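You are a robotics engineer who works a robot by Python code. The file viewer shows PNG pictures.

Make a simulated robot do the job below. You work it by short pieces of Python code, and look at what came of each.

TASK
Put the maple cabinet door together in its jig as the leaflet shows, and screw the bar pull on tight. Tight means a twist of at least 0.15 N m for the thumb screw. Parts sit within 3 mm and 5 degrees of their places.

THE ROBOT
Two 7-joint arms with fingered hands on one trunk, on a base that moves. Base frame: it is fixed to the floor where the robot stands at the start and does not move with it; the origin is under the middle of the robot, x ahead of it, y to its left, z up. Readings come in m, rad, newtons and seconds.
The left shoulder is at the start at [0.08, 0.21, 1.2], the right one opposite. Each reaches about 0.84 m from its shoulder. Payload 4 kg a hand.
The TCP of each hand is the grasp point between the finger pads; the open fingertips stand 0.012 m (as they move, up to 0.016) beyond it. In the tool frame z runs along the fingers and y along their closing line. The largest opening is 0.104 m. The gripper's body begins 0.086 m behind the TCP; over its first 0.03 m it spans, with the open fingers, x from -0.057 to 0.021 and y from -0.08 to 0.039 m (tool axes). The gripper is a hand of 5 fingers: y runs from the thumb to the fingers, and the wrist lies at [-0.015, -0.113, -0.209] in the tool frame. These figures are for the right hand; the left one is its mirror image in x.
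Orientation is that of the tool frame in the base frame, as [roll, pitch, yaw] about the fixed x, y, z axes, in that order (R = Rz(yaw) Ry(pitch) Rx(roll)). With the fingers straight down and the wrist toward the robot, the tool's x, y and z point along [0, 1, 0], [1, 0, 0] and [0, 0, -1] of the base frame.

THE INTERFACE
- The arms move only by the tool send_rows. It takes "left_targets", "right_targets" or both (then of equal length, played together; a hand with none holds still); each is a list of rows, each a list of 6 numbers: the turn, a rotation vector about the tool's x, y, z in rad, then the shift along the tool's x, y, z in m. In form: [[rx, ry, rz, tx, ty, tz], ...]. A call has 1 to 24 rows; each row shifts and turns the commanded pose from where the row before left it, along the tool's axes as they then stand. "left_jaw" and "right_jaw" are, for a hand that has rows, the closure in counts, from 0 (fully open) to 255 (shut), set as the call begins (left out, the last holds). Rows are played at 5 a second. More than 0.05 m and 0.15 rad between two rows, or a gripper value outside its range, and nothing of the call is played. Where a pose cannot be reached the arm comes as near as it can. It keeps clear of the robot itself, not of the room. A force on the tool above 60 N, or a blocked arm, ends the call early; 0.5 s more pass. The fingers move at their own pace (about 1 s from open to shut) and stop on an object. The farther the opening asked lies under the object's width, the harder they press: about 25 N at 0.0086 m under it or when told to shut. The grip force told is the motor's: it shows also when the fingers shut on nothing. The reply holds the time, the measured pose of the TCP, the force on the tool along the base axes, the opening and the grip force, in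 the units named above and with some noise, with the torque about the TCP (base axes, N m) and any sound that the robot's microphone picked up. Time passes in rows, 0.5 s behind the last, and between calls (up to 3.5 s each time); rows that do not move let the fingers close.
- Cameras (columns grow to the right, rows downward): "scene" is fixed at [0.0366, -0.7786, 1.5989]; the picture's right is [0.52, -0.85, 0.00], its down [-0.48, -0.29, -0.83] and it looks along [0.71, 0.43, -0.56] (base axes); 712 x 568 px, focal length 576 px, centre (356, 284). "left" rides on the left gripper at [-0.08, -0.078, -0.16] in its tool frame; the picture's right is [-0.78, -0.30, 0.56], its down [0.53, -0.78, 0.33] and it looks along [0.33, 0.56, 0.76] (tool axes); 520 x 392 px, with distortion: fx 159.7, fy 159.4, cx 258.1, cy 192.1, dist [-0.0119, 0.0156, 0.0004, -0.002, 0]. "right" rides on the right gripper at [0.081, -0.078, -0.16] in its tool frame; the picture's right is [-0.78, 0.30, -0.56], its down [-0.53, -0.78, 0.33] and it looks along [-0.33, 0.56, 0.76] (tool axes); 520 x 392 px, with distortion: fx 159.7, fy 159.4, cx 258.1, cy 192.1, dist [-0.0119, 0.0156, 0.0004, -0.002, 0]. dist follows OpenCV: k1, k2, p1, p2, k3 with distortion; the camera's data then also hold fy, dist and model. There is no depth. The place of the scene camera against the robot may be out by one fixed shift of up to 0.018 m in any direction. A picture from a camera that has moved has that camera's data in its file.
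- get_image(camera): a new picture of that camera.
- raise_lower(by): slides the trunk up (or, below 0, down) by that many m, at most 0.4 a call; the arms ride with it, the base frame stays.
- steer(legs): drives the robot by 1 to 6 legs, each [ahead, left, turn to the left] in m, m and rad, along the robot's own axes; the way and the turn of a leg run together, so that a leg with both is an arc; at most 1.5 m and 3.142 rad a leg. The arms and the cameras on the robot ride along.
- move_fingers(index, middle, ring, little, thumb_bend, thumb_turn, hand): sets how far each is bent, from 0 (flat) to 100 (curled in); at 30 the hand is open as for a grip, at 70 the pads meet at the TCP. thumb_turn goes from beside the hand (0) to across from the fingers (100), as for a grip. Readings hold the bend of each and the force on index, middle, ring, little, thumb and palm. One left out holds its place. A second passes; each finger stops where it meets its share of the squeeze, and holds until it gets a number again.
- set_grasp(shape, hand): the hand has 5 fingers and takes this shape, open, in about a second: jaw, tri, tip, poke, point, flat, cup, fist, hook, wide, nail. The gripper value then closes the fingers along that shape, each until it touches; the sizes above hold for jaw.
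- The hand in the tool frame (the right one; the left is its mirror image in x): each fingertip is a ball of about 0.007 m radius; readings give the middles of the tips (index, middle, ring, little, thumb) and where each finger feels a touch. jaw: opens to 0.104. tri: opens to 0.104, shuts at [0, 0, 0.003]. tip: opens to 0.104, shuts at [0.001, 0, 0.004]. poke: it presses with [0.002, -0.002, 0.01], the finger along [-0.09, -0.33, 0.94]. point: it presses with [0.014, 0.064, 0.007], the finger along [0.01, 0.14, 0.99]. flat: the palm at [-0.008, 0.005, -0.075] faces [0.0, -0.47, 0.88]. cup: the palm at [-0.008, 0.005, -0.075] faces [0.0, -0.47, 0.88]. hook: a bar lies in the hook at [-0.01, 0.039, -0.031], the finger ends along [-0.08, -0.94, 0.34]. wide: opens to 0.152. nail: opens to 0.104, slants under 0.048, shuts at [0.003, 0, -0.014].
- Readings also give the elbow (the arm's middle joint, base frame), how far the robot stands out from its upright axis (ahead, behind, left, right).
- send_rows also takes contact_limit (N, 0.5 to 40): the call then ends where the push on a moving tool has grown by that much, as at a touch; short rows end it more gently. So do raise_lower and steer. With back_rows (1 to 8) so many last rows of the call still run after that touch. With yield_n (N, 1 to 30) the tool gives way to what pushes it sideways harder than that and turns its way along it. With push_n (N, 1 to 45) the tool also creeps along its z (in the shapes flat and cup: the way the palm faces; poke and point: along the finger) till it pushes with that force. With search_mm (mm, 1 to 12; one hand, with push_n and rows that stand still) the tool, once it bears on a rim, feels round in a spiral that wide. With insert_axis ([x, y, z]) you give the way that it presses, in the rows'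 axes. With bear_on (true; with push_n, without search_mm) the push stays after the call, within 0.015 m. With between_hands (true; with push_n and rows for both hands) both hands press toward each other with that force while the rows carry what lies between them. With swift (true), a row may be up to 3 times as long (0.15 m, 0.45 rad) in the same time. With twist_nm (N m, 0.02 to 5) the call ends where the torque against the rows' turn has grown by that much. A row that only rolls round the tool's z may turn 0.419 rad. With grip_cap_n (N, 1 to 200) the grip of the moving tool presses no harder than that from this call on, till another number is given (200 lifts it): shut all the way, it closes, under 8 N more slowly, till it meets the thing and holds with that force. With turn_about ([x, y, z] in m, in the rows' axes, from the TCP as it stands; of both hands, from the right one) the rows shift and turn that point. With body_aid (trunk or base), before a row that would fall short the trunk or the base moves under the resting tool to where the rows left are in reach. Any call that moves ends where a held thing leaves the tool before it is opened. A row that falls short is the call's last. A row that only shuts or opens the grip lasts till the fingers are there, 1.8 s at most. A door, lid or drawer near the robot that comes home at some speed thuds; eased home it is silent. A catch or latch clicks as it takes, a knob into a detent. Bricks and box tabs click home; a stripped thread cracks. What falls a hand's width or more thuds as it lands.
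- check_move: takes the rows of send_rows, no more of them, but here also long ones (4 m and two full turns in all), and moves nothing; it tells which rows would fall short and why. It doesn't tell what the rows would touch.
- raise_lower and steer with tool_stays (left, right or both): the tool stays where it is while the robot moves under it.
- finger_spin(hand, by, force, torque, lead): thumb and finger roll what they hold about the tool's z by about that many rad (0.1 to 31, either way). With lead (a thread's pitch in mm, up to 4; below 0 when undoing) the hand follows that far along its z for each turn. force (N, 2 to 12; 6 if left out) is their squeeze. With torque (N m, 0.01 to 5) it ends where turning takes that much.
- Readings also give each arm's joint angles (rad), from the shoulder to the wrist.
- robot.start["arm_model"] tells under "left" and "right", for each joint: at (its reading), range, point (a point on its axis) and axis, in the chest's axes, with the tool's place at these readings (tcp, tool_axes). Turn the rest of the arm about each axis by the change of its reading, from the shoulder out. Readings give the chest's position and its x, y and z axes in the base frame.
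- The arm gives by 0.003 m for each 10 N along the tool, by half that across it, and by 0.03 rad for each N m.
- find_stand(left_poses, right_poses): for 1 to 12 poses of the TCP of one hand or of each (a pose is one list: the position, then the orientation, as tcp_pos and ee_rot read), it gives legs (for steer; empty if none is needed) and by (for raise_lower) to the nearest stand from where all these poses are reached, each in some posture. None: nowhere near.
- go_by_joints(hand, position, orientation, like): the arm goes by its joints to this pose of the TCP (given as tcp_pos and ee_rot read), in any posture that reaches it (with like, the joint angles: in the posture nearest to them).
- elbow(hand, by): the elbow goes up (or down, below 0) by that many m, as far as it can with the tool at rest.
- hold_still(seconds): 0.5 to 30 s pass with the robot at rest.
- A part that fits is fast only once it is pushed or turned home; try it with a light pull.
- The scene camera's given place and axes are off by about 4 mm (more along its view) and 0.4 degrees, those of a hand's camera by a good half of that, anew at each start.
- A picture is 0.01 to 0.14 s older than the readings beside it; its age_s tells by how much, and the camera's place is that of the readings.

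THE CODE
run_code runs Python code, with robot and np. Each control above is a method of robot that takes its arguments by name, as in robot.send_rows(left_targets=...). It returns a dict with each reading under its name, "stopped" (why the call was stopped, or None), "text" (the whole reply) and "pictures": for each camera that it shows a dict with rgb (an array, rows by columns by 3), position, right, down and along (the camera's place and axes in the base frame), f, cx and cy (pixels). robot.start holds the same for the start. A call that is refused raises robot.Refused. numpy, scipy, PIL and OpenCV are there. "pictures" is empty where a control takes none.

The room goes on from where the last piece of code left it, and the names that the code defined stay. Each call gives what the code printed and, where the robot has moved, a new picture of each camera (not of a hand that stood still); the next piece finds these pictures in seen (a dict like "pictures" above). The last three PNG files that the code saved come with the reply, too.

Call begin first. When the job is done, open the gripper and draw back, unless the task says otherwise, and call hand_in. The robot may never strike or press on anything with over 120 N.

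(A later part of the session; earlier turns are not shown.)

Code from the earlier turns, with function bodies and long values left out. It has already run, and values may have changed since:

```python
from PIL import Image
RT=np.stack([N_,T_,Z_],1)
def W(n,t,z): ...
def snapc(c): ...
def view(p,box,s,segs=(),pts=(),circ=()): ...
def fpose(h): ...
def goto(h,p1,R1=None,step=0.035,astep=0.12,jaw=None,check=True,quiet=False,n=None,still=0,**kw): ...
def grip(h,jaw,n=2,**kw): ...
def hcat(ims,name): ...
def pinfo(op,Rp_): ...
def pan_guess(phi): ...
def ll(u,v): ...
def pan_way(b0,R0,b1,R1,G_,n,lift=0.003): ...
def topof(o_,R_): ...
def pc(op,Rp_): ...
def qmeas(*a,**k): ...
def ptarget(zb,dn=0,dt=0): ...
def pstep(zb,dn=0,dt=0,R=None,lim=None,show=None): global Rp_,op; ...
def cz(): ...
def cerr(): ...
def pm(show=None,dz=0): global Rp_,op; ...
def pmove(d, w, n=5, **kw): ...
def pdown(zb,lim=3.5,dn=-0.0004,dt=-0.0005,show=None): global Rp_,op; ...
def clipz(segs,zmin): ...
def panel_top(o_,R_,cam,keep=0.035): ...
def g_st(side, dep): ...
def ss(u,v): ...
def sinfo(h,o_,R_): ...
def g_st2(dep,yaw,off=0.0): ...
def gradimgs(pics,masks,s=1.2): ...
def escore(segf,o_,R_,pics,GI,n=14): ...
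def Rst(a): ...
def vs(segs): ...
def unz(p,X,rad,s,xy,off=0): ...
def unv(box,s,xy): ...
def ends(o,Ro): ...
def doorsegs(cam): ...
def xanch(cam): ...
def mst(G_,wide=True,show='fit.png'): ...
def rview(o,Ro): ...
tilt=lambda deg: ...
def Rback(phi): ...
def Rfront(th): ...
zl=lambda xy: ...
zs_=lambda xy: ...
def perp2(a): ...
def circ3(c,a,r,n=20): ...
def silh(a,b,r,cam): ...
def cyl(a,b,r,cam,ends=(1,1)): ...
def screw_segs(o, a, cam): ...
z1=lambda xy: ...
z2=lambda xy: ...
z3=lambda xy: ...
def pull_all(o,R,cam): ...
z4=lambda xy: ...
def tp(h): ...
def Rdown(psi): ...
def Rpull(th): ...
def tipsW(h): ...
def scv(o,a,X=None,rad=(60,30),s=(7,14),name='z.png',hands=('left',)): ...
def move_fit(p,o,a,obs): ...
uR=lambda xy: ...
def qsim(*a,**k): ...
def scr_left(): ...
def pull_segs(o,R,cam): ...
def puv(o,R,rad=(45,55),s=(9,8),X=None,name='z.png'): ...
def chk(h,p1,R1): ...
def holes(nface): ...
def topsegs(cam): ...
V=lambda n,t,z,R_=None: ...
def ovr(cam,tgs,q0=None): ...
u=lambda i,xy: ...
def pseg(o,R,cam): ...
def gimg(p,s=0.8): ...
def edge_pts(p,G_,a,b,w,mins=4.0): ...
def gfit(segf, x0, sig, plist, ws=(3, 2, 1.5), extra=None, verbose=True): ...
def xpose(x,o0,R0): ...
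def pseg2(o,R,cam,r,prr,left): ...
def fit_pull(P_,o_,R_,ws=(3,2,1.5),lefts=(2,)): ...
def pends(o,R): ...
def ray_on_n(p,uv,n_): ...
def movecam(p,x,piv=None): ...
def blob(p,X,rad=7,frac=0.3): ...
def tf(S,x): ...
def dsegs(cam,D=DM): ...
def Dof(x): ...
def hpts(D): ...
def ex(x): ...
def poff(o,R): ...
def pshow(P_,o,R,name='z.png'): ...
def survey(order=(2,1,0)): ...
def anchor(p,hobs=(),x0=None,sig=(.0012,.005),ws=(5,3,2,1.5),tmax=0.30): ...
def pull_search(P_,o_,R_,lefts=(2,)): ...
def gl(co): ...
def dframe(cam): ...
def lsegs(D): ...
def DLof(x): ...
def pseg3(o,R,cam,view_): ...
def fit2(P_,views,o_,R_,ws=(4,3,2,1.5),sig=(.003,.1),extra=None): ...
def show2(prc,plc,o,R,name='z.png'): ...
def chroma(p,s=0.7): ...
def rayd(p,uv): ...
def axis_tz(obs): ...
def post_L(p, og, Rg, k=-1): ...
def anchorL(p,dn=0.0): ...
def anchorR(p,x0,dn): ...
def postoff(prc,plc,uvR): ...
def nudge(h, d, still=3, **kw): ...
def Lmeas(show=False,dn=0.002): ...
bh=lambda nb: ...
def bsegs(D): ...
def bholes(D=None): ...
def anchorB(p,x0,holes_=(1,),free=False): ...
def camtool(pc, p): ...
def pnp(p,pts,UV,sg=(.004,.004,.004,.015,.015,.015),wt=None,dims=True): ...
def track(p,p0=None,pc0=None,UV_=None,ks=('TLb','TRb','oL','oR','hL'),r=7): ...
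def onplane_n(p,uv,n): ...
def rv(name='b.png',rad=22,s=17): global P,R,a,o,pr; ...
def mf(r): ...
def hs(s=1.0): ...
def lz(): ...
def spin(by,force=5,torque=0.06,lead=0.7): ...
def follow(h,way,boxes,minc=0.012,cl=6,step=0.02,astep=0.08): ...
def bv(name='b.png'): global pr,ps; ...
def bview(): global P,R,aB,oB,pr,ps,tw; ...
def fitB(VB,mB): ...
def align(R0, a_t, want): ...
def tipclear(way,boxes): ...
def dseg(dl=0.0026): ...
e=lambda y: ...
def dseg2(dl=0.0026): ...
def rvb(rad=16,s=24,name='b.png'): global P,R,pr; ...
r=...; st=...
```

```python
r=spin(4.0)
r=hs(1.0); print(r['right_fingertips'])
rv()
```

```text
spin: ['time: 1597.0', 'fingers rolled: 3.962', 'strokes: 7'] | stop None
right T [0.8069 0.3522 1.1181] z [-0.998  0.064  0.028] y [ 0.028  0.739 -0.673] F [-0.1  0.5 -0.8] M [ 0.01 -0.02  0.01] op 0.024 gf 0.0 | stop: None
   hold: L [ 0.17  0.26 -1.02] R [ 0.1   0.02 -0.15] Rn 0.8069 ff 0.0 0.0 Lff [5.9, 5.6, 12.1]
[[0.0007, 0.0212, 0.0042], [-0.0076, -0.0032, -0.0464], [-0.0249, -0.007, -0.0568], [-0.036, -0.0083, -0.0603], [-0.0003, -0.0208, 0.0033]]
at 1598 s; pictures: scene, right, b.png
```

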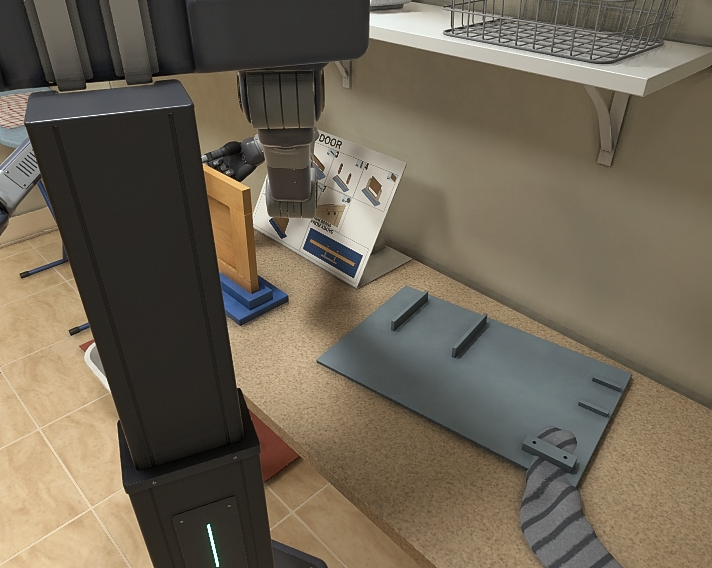

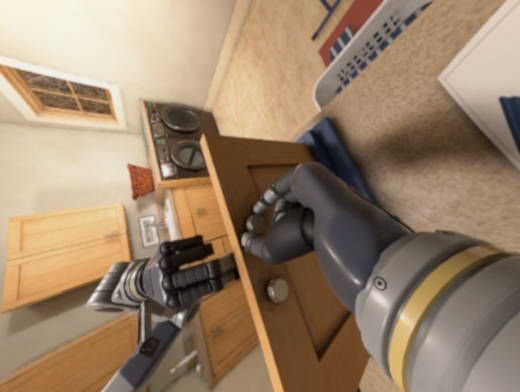

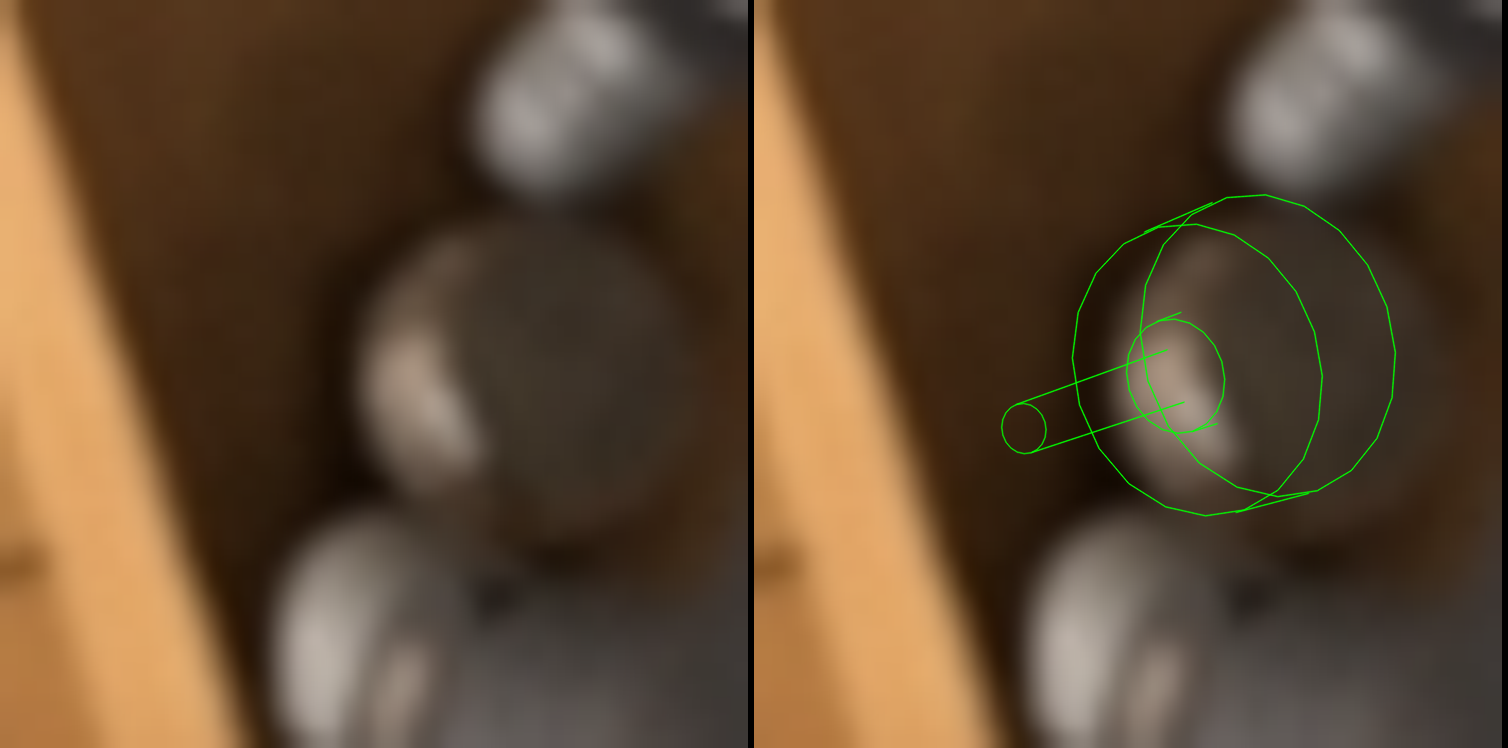

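```python
r=grip('right',165,2,grip_cap_n=5)
P,R=fpose('right')
goto('right',P+RT@np.array([0.001,-0.0023,-0.0007]),Rback(42),step=0.002,astep=0.02,contact_limit=3,still=2)
rv(name='a.png')
r=grip('right',255,4,grip_cap_n=5)
r=hs(1.0); print(r.get('right_touch'))
for k in range(4):
    r=nudge('right',[0.0008,0,0],still=1,contact_limit=2.0,step=0.0004)
    st=r['stopped']
    r=hs(1.0)
    if st or mf(r)['right'][0]<-1.2: break
nB=k+1; rv()
```

```text
right T [0.8069 0.3521 1.118 ] z [-0.998  0.064  0.028] y [ 0.028  0.739 -0.673] F [ 0.1  0.  -0.2] M [0.04 0.01 0.  ] op 0.0341 gf 0.0 | stop: None
  > left_mean force (n t z) [-0.15 -0.02 -1.46]
  fingers [0.0, 0.0, 0.1, 0.0, 0.0, 0.1] bend [55.0, 93.0, 95.0, 96.0, 56.0, 100.0] tips [[-0.4, 26.6, 3.9], [-7.6, -3.2, -46.4], [-24.9, -7.0, -56.8], [-36.0, -8.3, -60.3], [0.4, -25.7, 3.0]]
right T [0.8077 0.349  1.1178] z [-1.     0.005  0.005] y [ 0.     0.742 -0.67 ] F [0.2 0.1 1.1] M [ 0.02 -0.   -0.01] op 0.0342 gf 0.0 | stop: None
  > left_mean force (n t z) [-0.16  0.34 -2.21]
  > right_mean force (n t z) [0.03 0.27 0.63]
right T [0.8076 0.3491 1.1177] z [-1.     0.006  0.005] y [ 0.001  0.742 -0.67 ] F [0.1 1.4 0. ] M [0. 0. 0.] op 0.0157 gf 5.2 | stop: None
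  > left_mean force (n t z) [-0.19 -0.71 -1.12]
  > right_mean force (n t z) [-0.07  0.57 -0.17]
  fingers [5.8, 0.0, 0.0, 0.1, 4.5, 0.0] bend [63.0, 98.0, 100.0, 100.0, 63.0, 100.0] tips [[0.4, 15.4, 5.3], [-8.0, -3.2, -55.9], [-25.5, -6.8, -62.1], [-37.1, -7.1, -67.7], [0.3, -16.0, 2.6]]
   hold: L [-0.09 -1.14 -0.87] R [-0.08  1.3   0.05] Rn 0.8076 ff 5.6 4.5 Lff [5.9, 5.9, 12.3]
[[0.0005, 0.0106, 0.0041], None, None, None, [0.0001, -0.0111, 0.0029]]
right T [0.808  0.3505 1.1181] z [-1.     0.006  0.005] y [ 0.001  0.742 -0.67 ] F [-1.7  1.1 -0.6] M [ 0.01  0.01 -0.01] op 0.0157 gf 5.2 | stop: None
   hold: L [ 0.73 -0.99 -0.95] R [-1.23  0.78  0.08] Rn 0.8080 ff 5.5 4.3 Lff [6.2, 6.2, 11.7]
at 1605 s; pictures: scene, right, a.png, b.png
```

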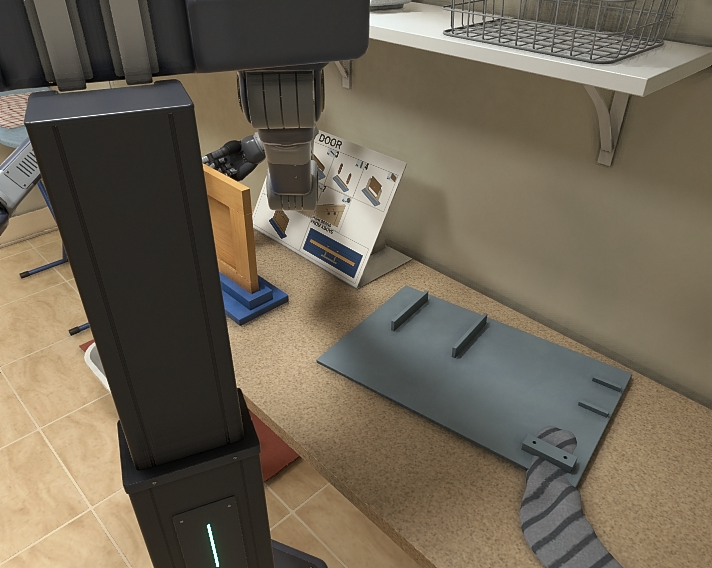

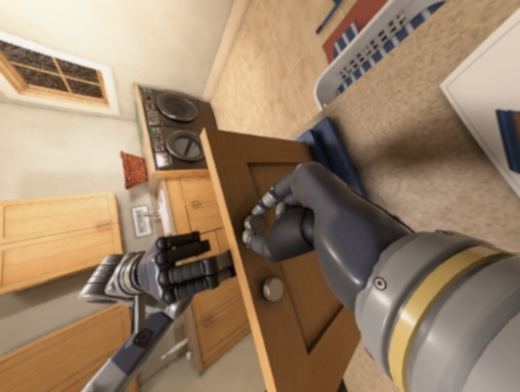

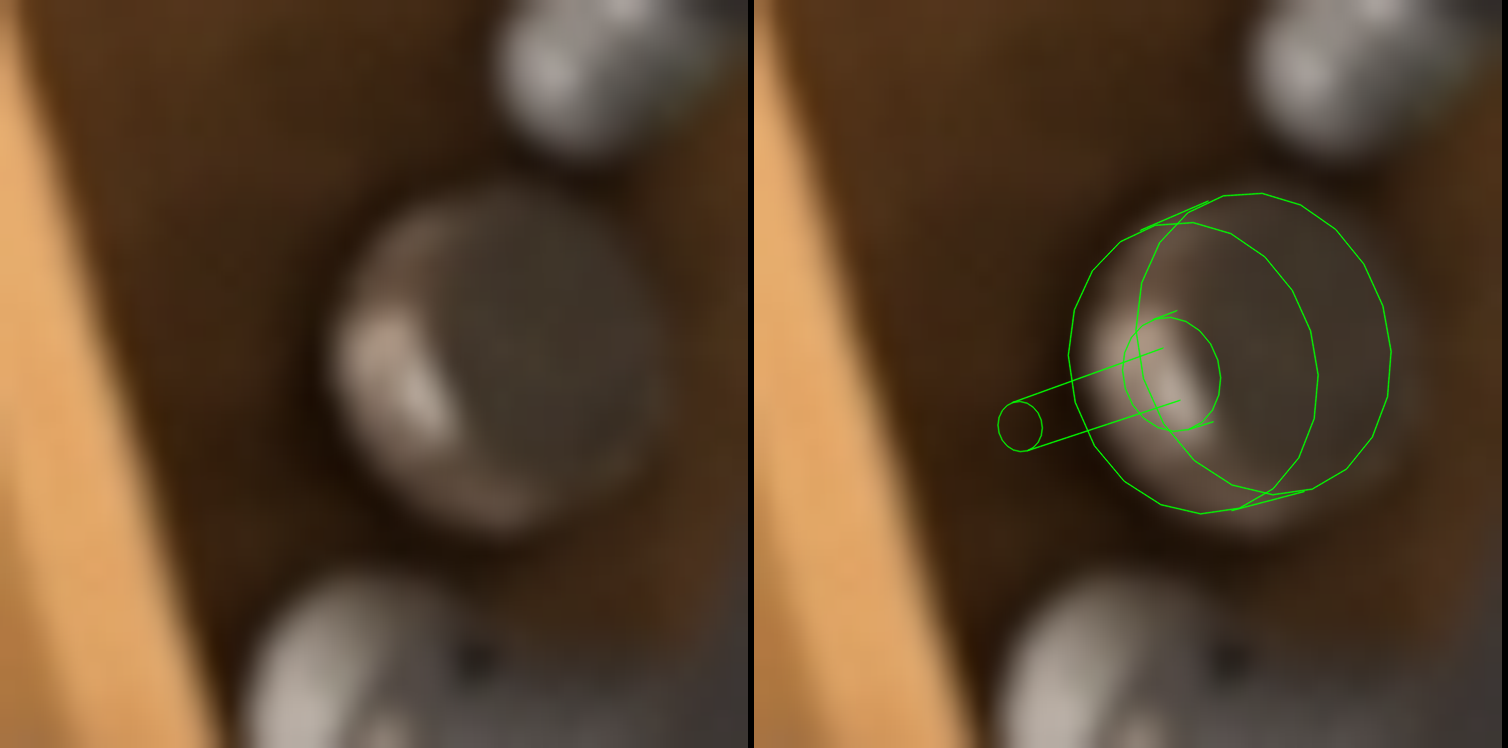

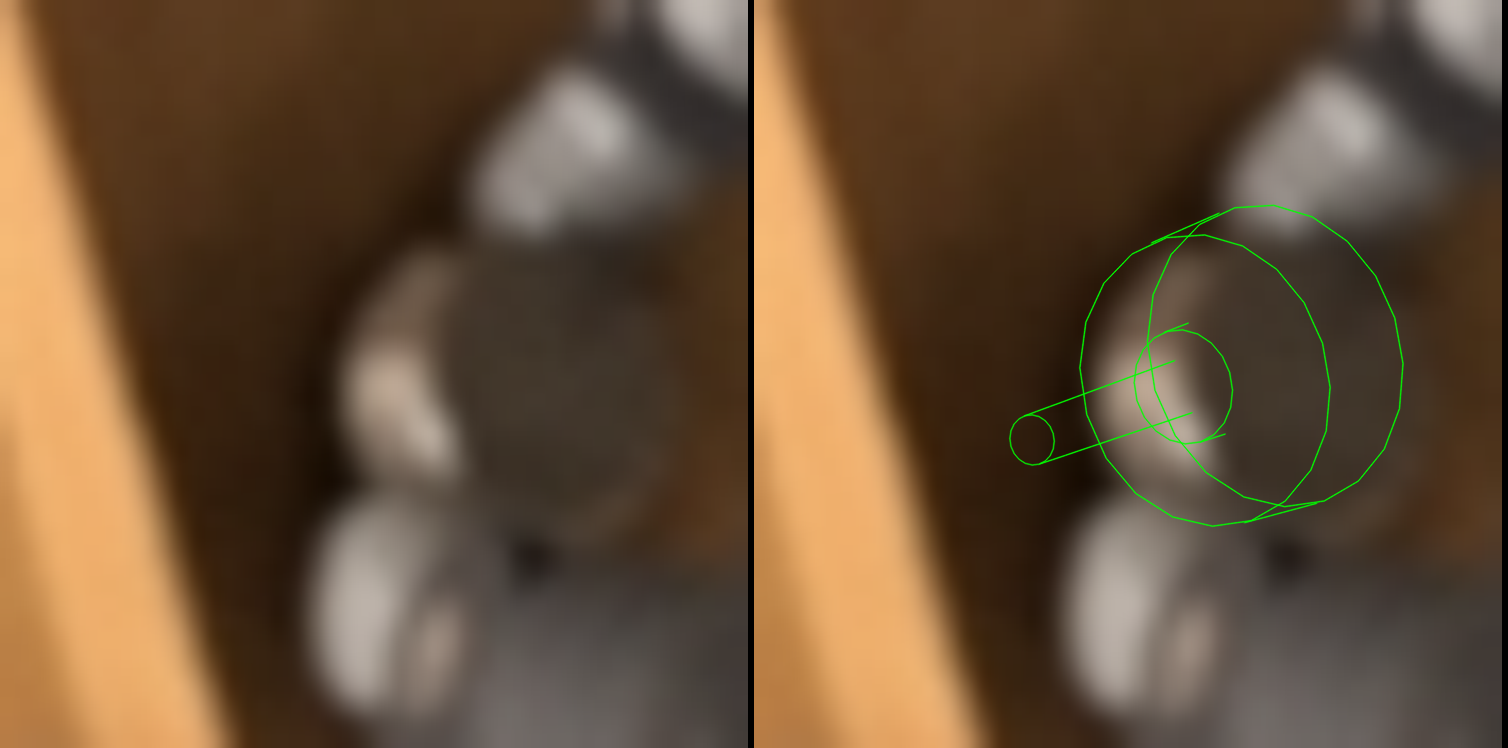

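```python
r=nudge('right',[0,0.0008,0],still=1); r=hs(1.0)
for k in range(3):
    r=nudge('right',[0.0008,0,0],still=1,contact_limit=2.0,step=0.0004); nB+=1
    st=r['stopped']
    r=hs(1.0)
    if st or mf(r)['right'][0]<-2.3: break
print(nB); rv()
```

```text
right T [0.808  0.3508 1.118 ] z [-1.     0.005  0.005] y [ 0.     0.742 -0.67 ] F [-1.6 -0.1 -0.6] M [-0.05 -0.08  0.01] op 0.0157 gf 5.0 | stop: None
   hold: L [ 1.67 -0.28 -0.83] R [-1.42 -0.07 -0.15] Rn 0.8080 ff 5.0 4.4 Lff [6.3, 6.3, 11.7]
right T [0.808  0.3509 1.118 ] z [-1.     0.006  0.005] y [ 0.001  0.742 -0.67 ] F [-1.8  0.2 -0.1] M [-0.   -0.02 -0.01] op 0.0158 gf 5.0 | stop: None
   hold: L [ 1.25  0.17 -0.82] R [-1.61 -0.11 -0.15] Rn 0.8080 ff 4.9 4.5 Lff [6.4, 6.4, 12.0]
right T [0.8071 0.3504 1.1182] z [-1.     0.006  0.005] y [ 0.001  0.742 -0.67 ] F [-2.4  0.1  0.2] M [-0.04 -0.03 -0.03] op 0.0157 gf 5.3 | stop: None
   hold: L [ 2.06 -0.25 -0.78] R [-2.29  0.32 -0.19] Rn 0.8070 ff 5.0 4.4 Lff [6.7, 6.6, 11.5]
right T [0.8076 0.3501 1.1186] z [-1.     0.006  0.005] y [ 0.001  0.742 -0.67 ] F [-2.7  1.3 -0.3] M [0.03 0.01 0.01] op 0.0157 gf 5.3 | stop: None
   hold: L [ 2.58 -0.29 -0.92] R [-2.92  0.4   0.02] Rn 0.8076 ff 5.1 4.0 Lff [6.8, 6.8, 11.3]
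4
at 1613 s; pictures: scene, b.png
```

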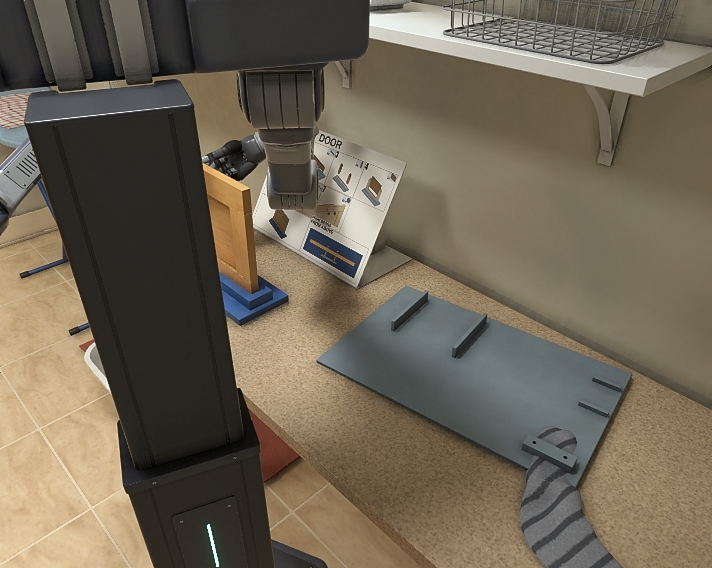

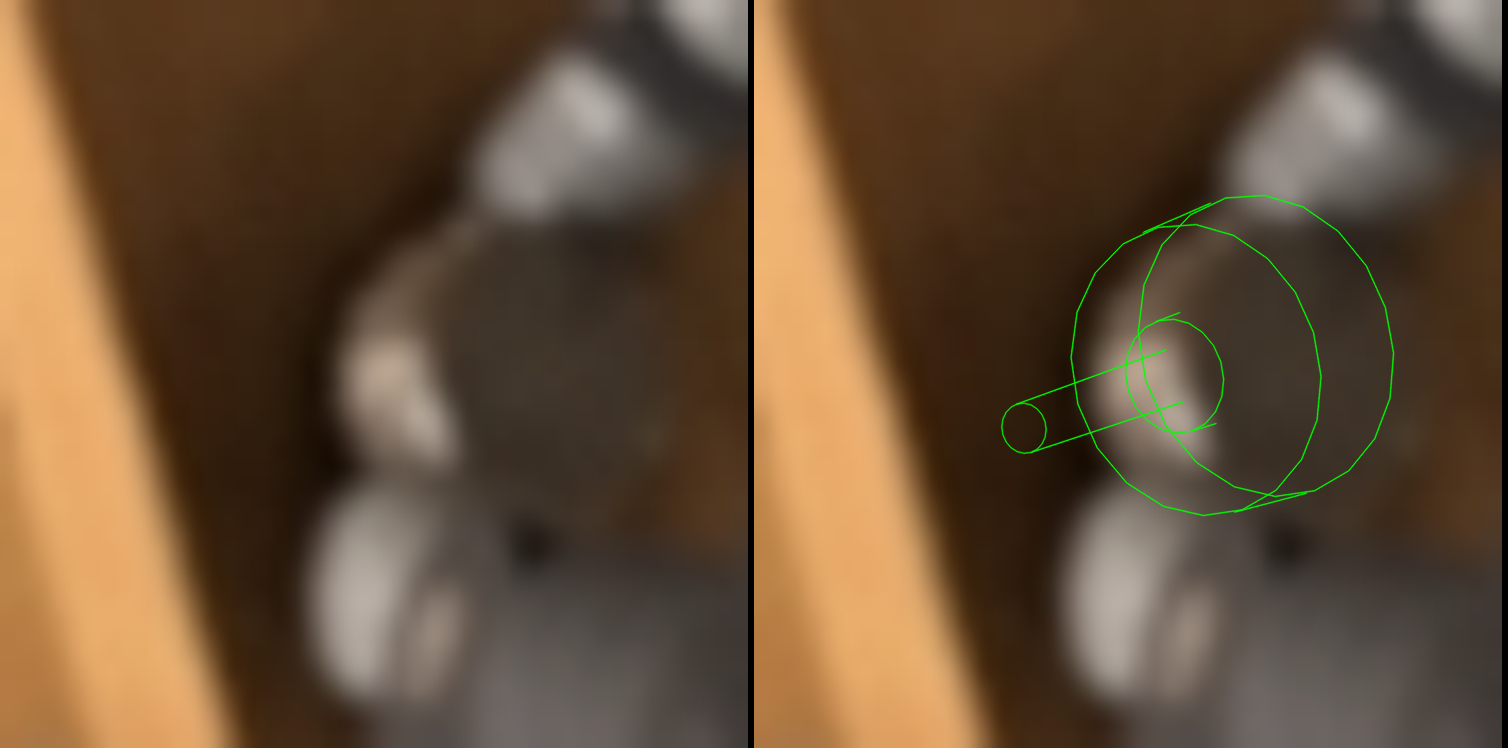

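```python
nudge('right',[-0.0028,0,0],still=1,step=0.0007); r=hs(1.0)
r=spin(16.0)
r=hs(1.0); print(r['right_fingertips'], r.get('right_touch'))
rv()
plc,xl_,off=Lmeas(False); print(xl_,off)
```

```text
right T [0.8077 0.3506 1.1171] z [-1.     0.006  0.005] y [ 0.001  0.742 -0.67 ] F [-1.3 -0.8 -0.3] M [-0.01  0.02 -0.01] op 0.0157 gf 5.0 | stop: None
   hold: L [ 0.54  0.05 -0.95] R [-0.41 -0.15  0.05] Rn 0.8076 ff 4.9 4.6 Lff [6.5, 5.5, 12.0]
  spin: ['time: 1662.6', 'fingers rolled: 16.04', 'strokes: 24'] | stop None
right T [0.8059 0.3495 1.1187] z [-1.     0.004 -0.001] y [ 0.003  0.746 -0.666] F [0.3 0.6 0.4] M [ 0.03  0.02 -0.03] op 0.0229 gf 0.1 | stop: None
   hold: L [ 0.02 -0.09 -1.16] R [-0.09  0.34 -0.08] Rn 0.8059 ff 0.0 0.0 Lff [6.1, 5.8, 12.2]
[[0.0003, 0.0204, 0.0034], [-0.0088, -0.0038, -0.0467], [-0.0244, -0.0072, -0.0556], [-0.0358, -0.0082, -0.0616], [0.0002, -0.0206, 0.0033]] None
   xL [ 2.4 -1.   0.6 -0.5 12.6  4.4]
   post R across left view mm [-0.8 -0.8 -0.6 -0.6]
[ 0.0024 -0.001   0.0006 -0.0005  0.0126  0.0044] -0.6824657460763414
at 1664 s; pictures: scene, right, b.png
```

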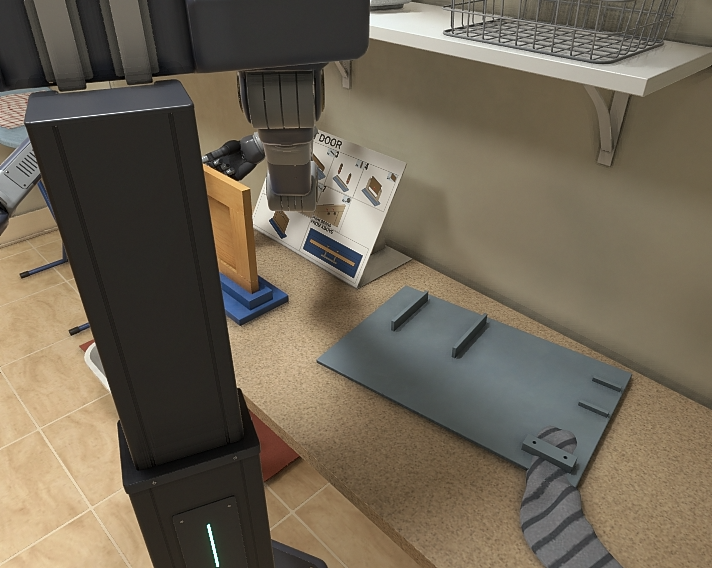

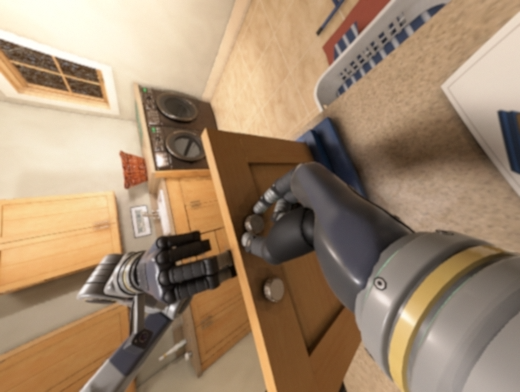

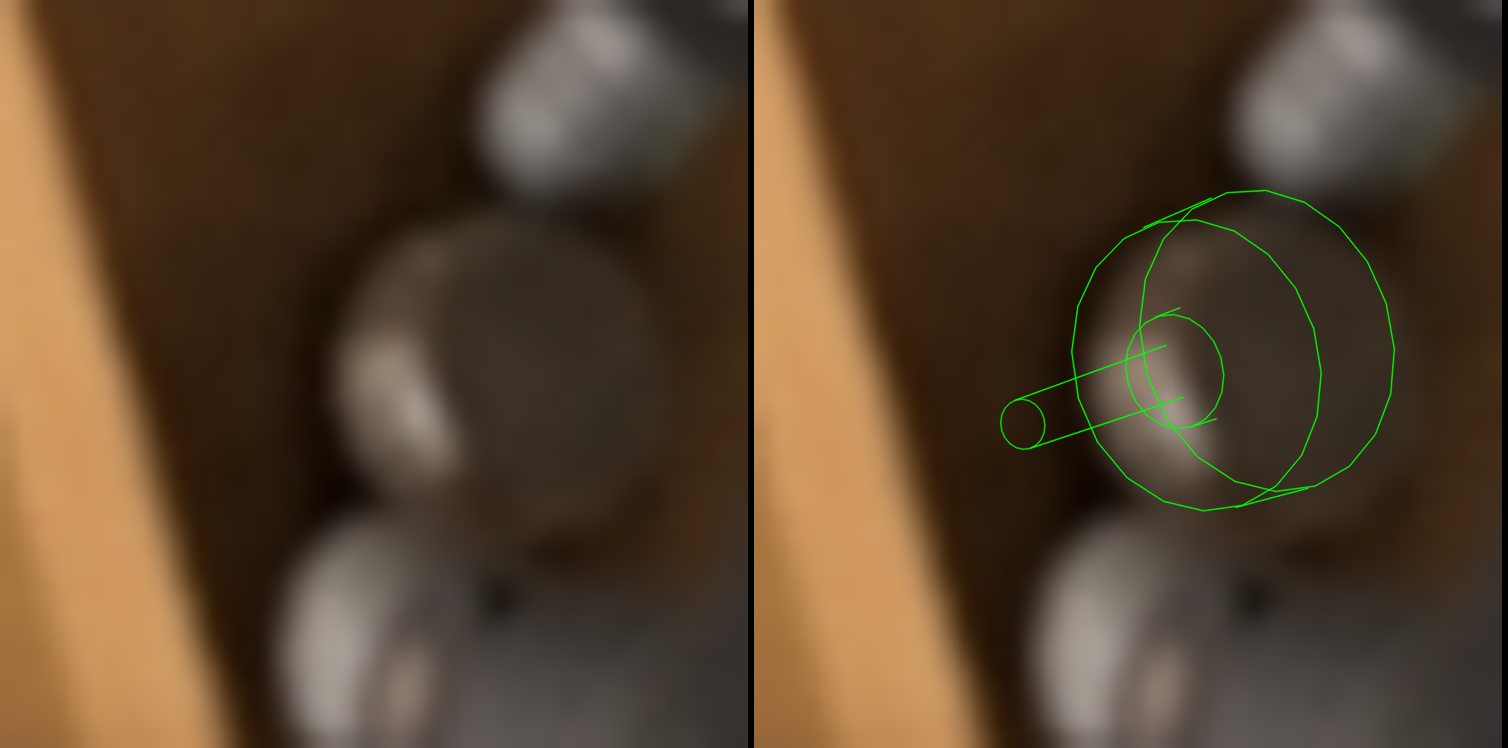

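```python
r=spin(10.0)
r=hs(1.0); print(r['right_fingertips'], r.get('right_touch'))
rv()
```

```text
spin: ['time: 1680.4', 'fingers rolled: 1.414', 'strokes: 2', 'stopped: the twist at the wrist rose to the torque asked for'] | stop the twist at the wrist rose to the torque asked for
right T [0.8057 0.3492 1.119 ] z [-1.     0.004 -0.002] y [ 0.005  0.753 -0.658] F [ 0.3 -0.8 -0.9] M [0.   0.02 0.03] op 0.0409 gf 0.0 | stop: the twist at the wrist rose to the torque asked for
   hold: L [ 0.26 -0.64 -1.02] R [ 0.08 -0.18 -0.29] Rn 0.8058 ff 0.0 0.1 Lff [7.0, 4.4, 11.9]
[[-0.0001, 0.0276, 0.0037], [-0.0088, -0.0038, -0.0467], [-0.0242, -0.0076, -0.0554], [-0.0368, -0.0087, -0.062], [0.0008, -0.0275, 0.0028]] None
at 1681 s; pictures: scene, right, b.png
```

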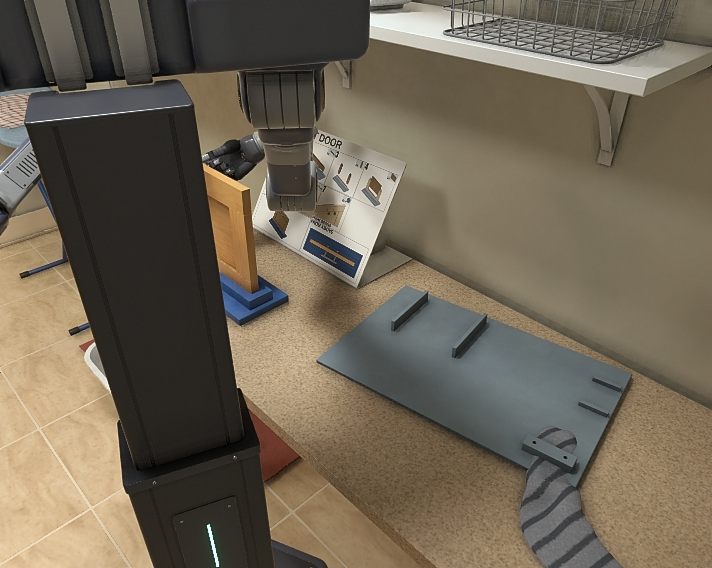

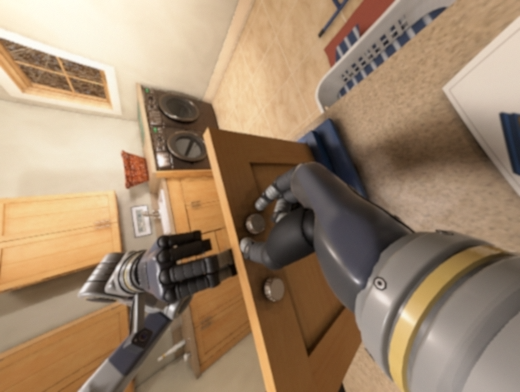

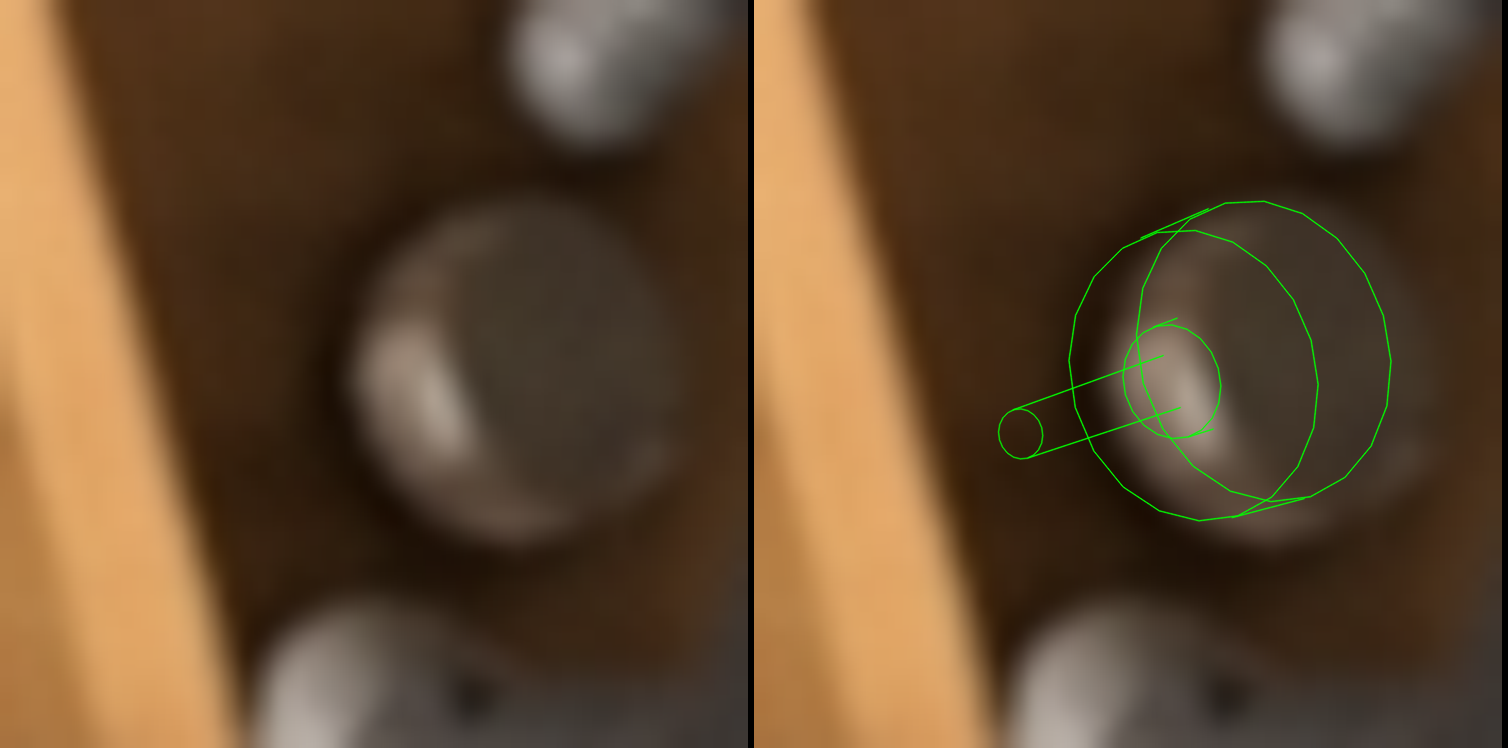

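```python
nudge('right',[0.0007,0,-0.0012],still=2); rv(name='a.png')
r=spin(3.0,force=12,torque=0.22,lead=0.7); print(r['text'][-900:])
r=hs(1.0); print(r['right_fingertips'], r.get('right_touch'))
rv()
```

```text
right T [0.8058 0.3505 1.1169] z [-1.     0.001 -0.002] y [ 0.002  0.753 -0.658] F [-0.4 -0.4  0. ] M [-0.01  0.02  0.  ] op 0.0409 gf 0.1 | stop: None
  > left_mean force (n t z) [-0.05 -0.48 -0.83]
  spin: ['time: 1732.8', 'fingers rolled: 1.536', 'strokes: 2', 'stopped: it turns too hard, or the strokes slip, at about 0.15 N m'] | stop it turns too hard, or the strokes slip, at about 0.15 N m
right T [0.8104 0.3548 1.1281] z [-1.     0.     0.006] y [-0.002  0.935 -0.355] F [-0.7 -0.1 -0.7] M [ 0.02  0.03 -0.02] op 0.0394 gf 0.0 | stop: it turns too hard, or the strokes slip, at about 0.15 N m
.1281]
right_ee_rot: [-1.554, -1.208, 1.295]
right_ft_force: [-0.7, 0.1, -0.7]
right_torque: [0.03, 0.02, -0.02]
right_opening: 0.0394
right_grasp_force: 0.0
right_shape: tip
right_bend: [55.0, 93.0, 95.0, 96.0, 55.0, 100.0]
right_finger forces: [0.0, 0.1, 0.0, 0.0, 0.1, 0.0]
right_fingertips: [[0.0005, 0.0261, 0.0038], [-0.0088, -0.0038, -0.0467], [-0.0251, -0.007, -0.0553], [-0.0368, -0.0087, -0.062], [0.0, -0.0269, 0.0025]]
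right_joint angles: [0.286, 0.759, 0.19, 0.707, 1.208, -1.709, 0.148]
right_elbow: [0.7843, -0.1797, 1.1676]
trunk travel left (down, up): [-0.775, 0.065]
robot x, y, heading: [0.4149, -0.24, 0.94]
stands out: [0.642, 0.27, 0.344, 0.432]
chest position: [0.4229, -0.2371, 1.4007]
chest axes: [[0.5898, 0.8076, -0.0031], [-0.8076, 0.5898, 0.0006], [0.0023, 0.0021, 1.0]]
fingers rolled: 1.536
strokes: 2
stopped: it turns too hard, or the strokes slip, at about 0.15 N m
   hold: L [-0.18  0.12 -0.99] R [-0.09 -0.15  0.01] Rn 0.8103 ff 0.0 0.1 Lff [7.0, 5.3, 12.7]
[[0.0005, 0.0261, 0.0038], [-0.0088, -0.0038, -0.0467], [-0.0251, -0.007, -0.0553], [-0.0368, -0.0087, -0.062], [0.0, -0.0269, 0.0025]] None
at 1734 s; pictures: scene, right, a.png, b.png
```

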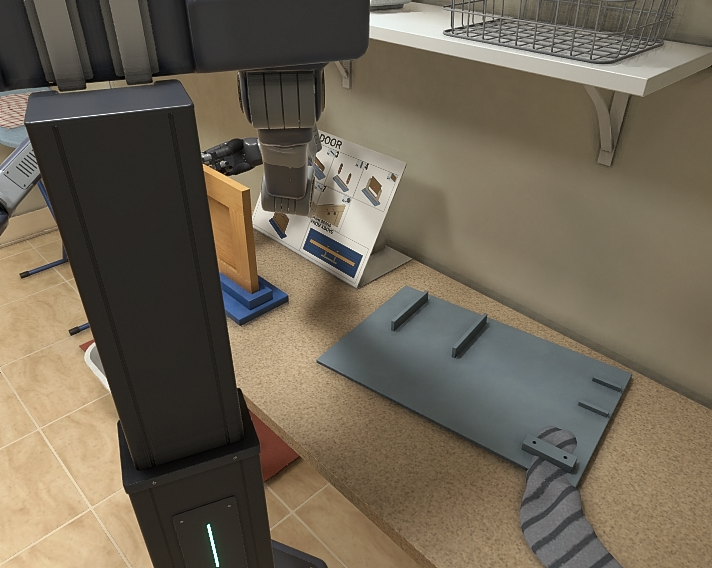

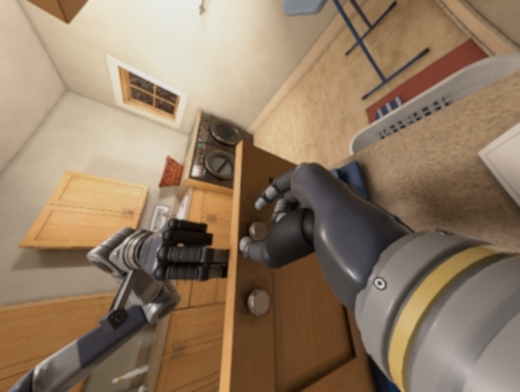

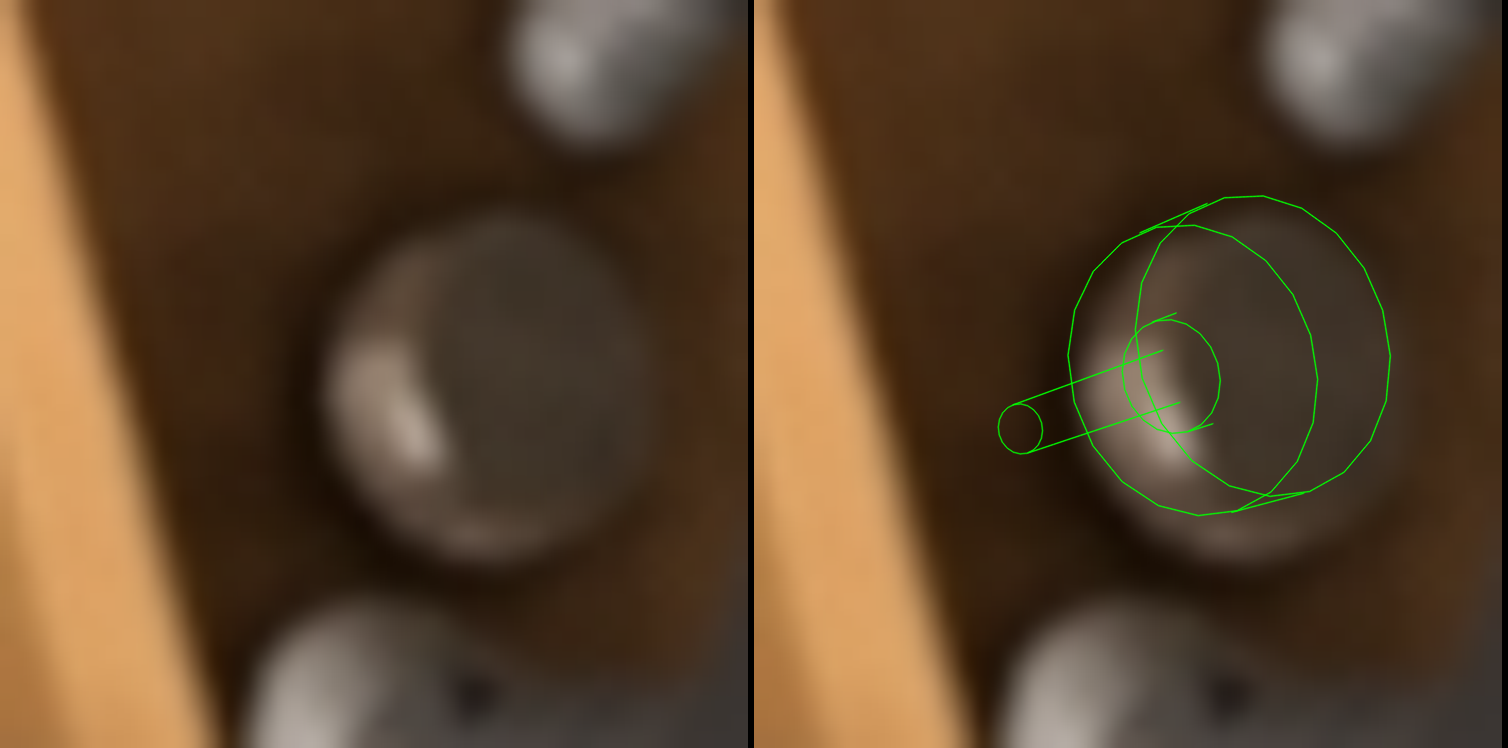

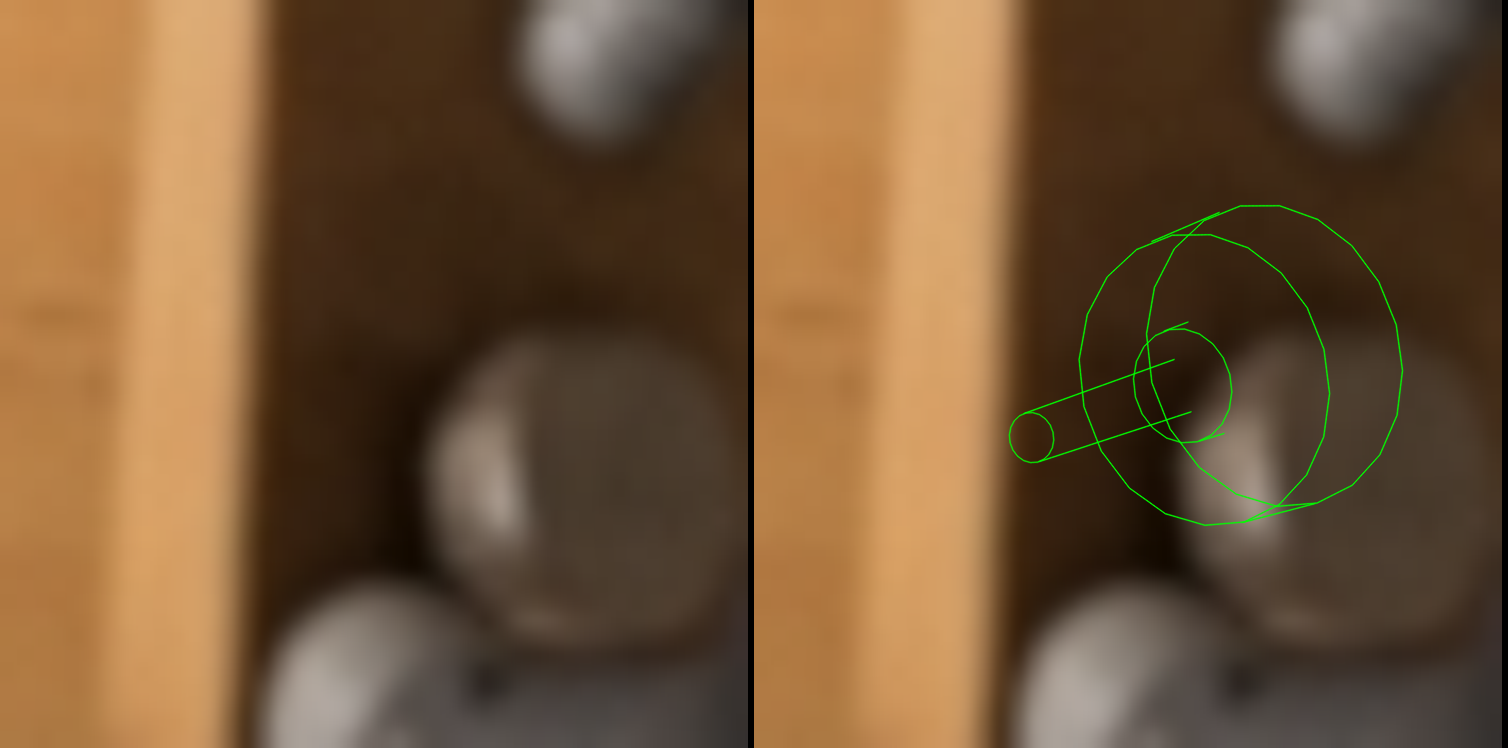

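```python
plc,xl_,off=Lmeas(False)
ps=snapc('scene'); pr=snapc('right')
def dfr(dl=0.0): 
    return [(W(0.7667,0.1311,0.885),W(0.7667+dl,0.1311,1.1418)),(W(0.7867,0.1311,0.885),W(0.7867+dl,0.1311,1.1418)),(W(0.7667,0.1311,0.9325),W(0.7867,0.1311,0.9325)),(W(0.7667+dl,0.1311,1.1418),W(0.7667+dl,0.4911,1.1418)),(W(0.7667+dl,0.1311,1.0895),W(0.7667+dl,0.4911,1.0895))]
hcat([view(ps,(195,140,300,330),5),view(ps,(195,140,300,330),5,segs=dfr(0.0025))],'a.png')
Image.fromarray(pr['rgb']).resize((1560,1176),Image.BICUBIC).save('b.png')
Image.fromarray(snapc('left')['rgb']).resize((1560,1176),Image.BICUBIC).save('c.png')
```

```text
xL [ 0.9 -1.3  3.4  4.8 11.4  4.1]
   post R across left view mm [-0.6 -0.6 -0.6 -0.6]
at 1734 s; pictures: a.png, b.png, c.png
```

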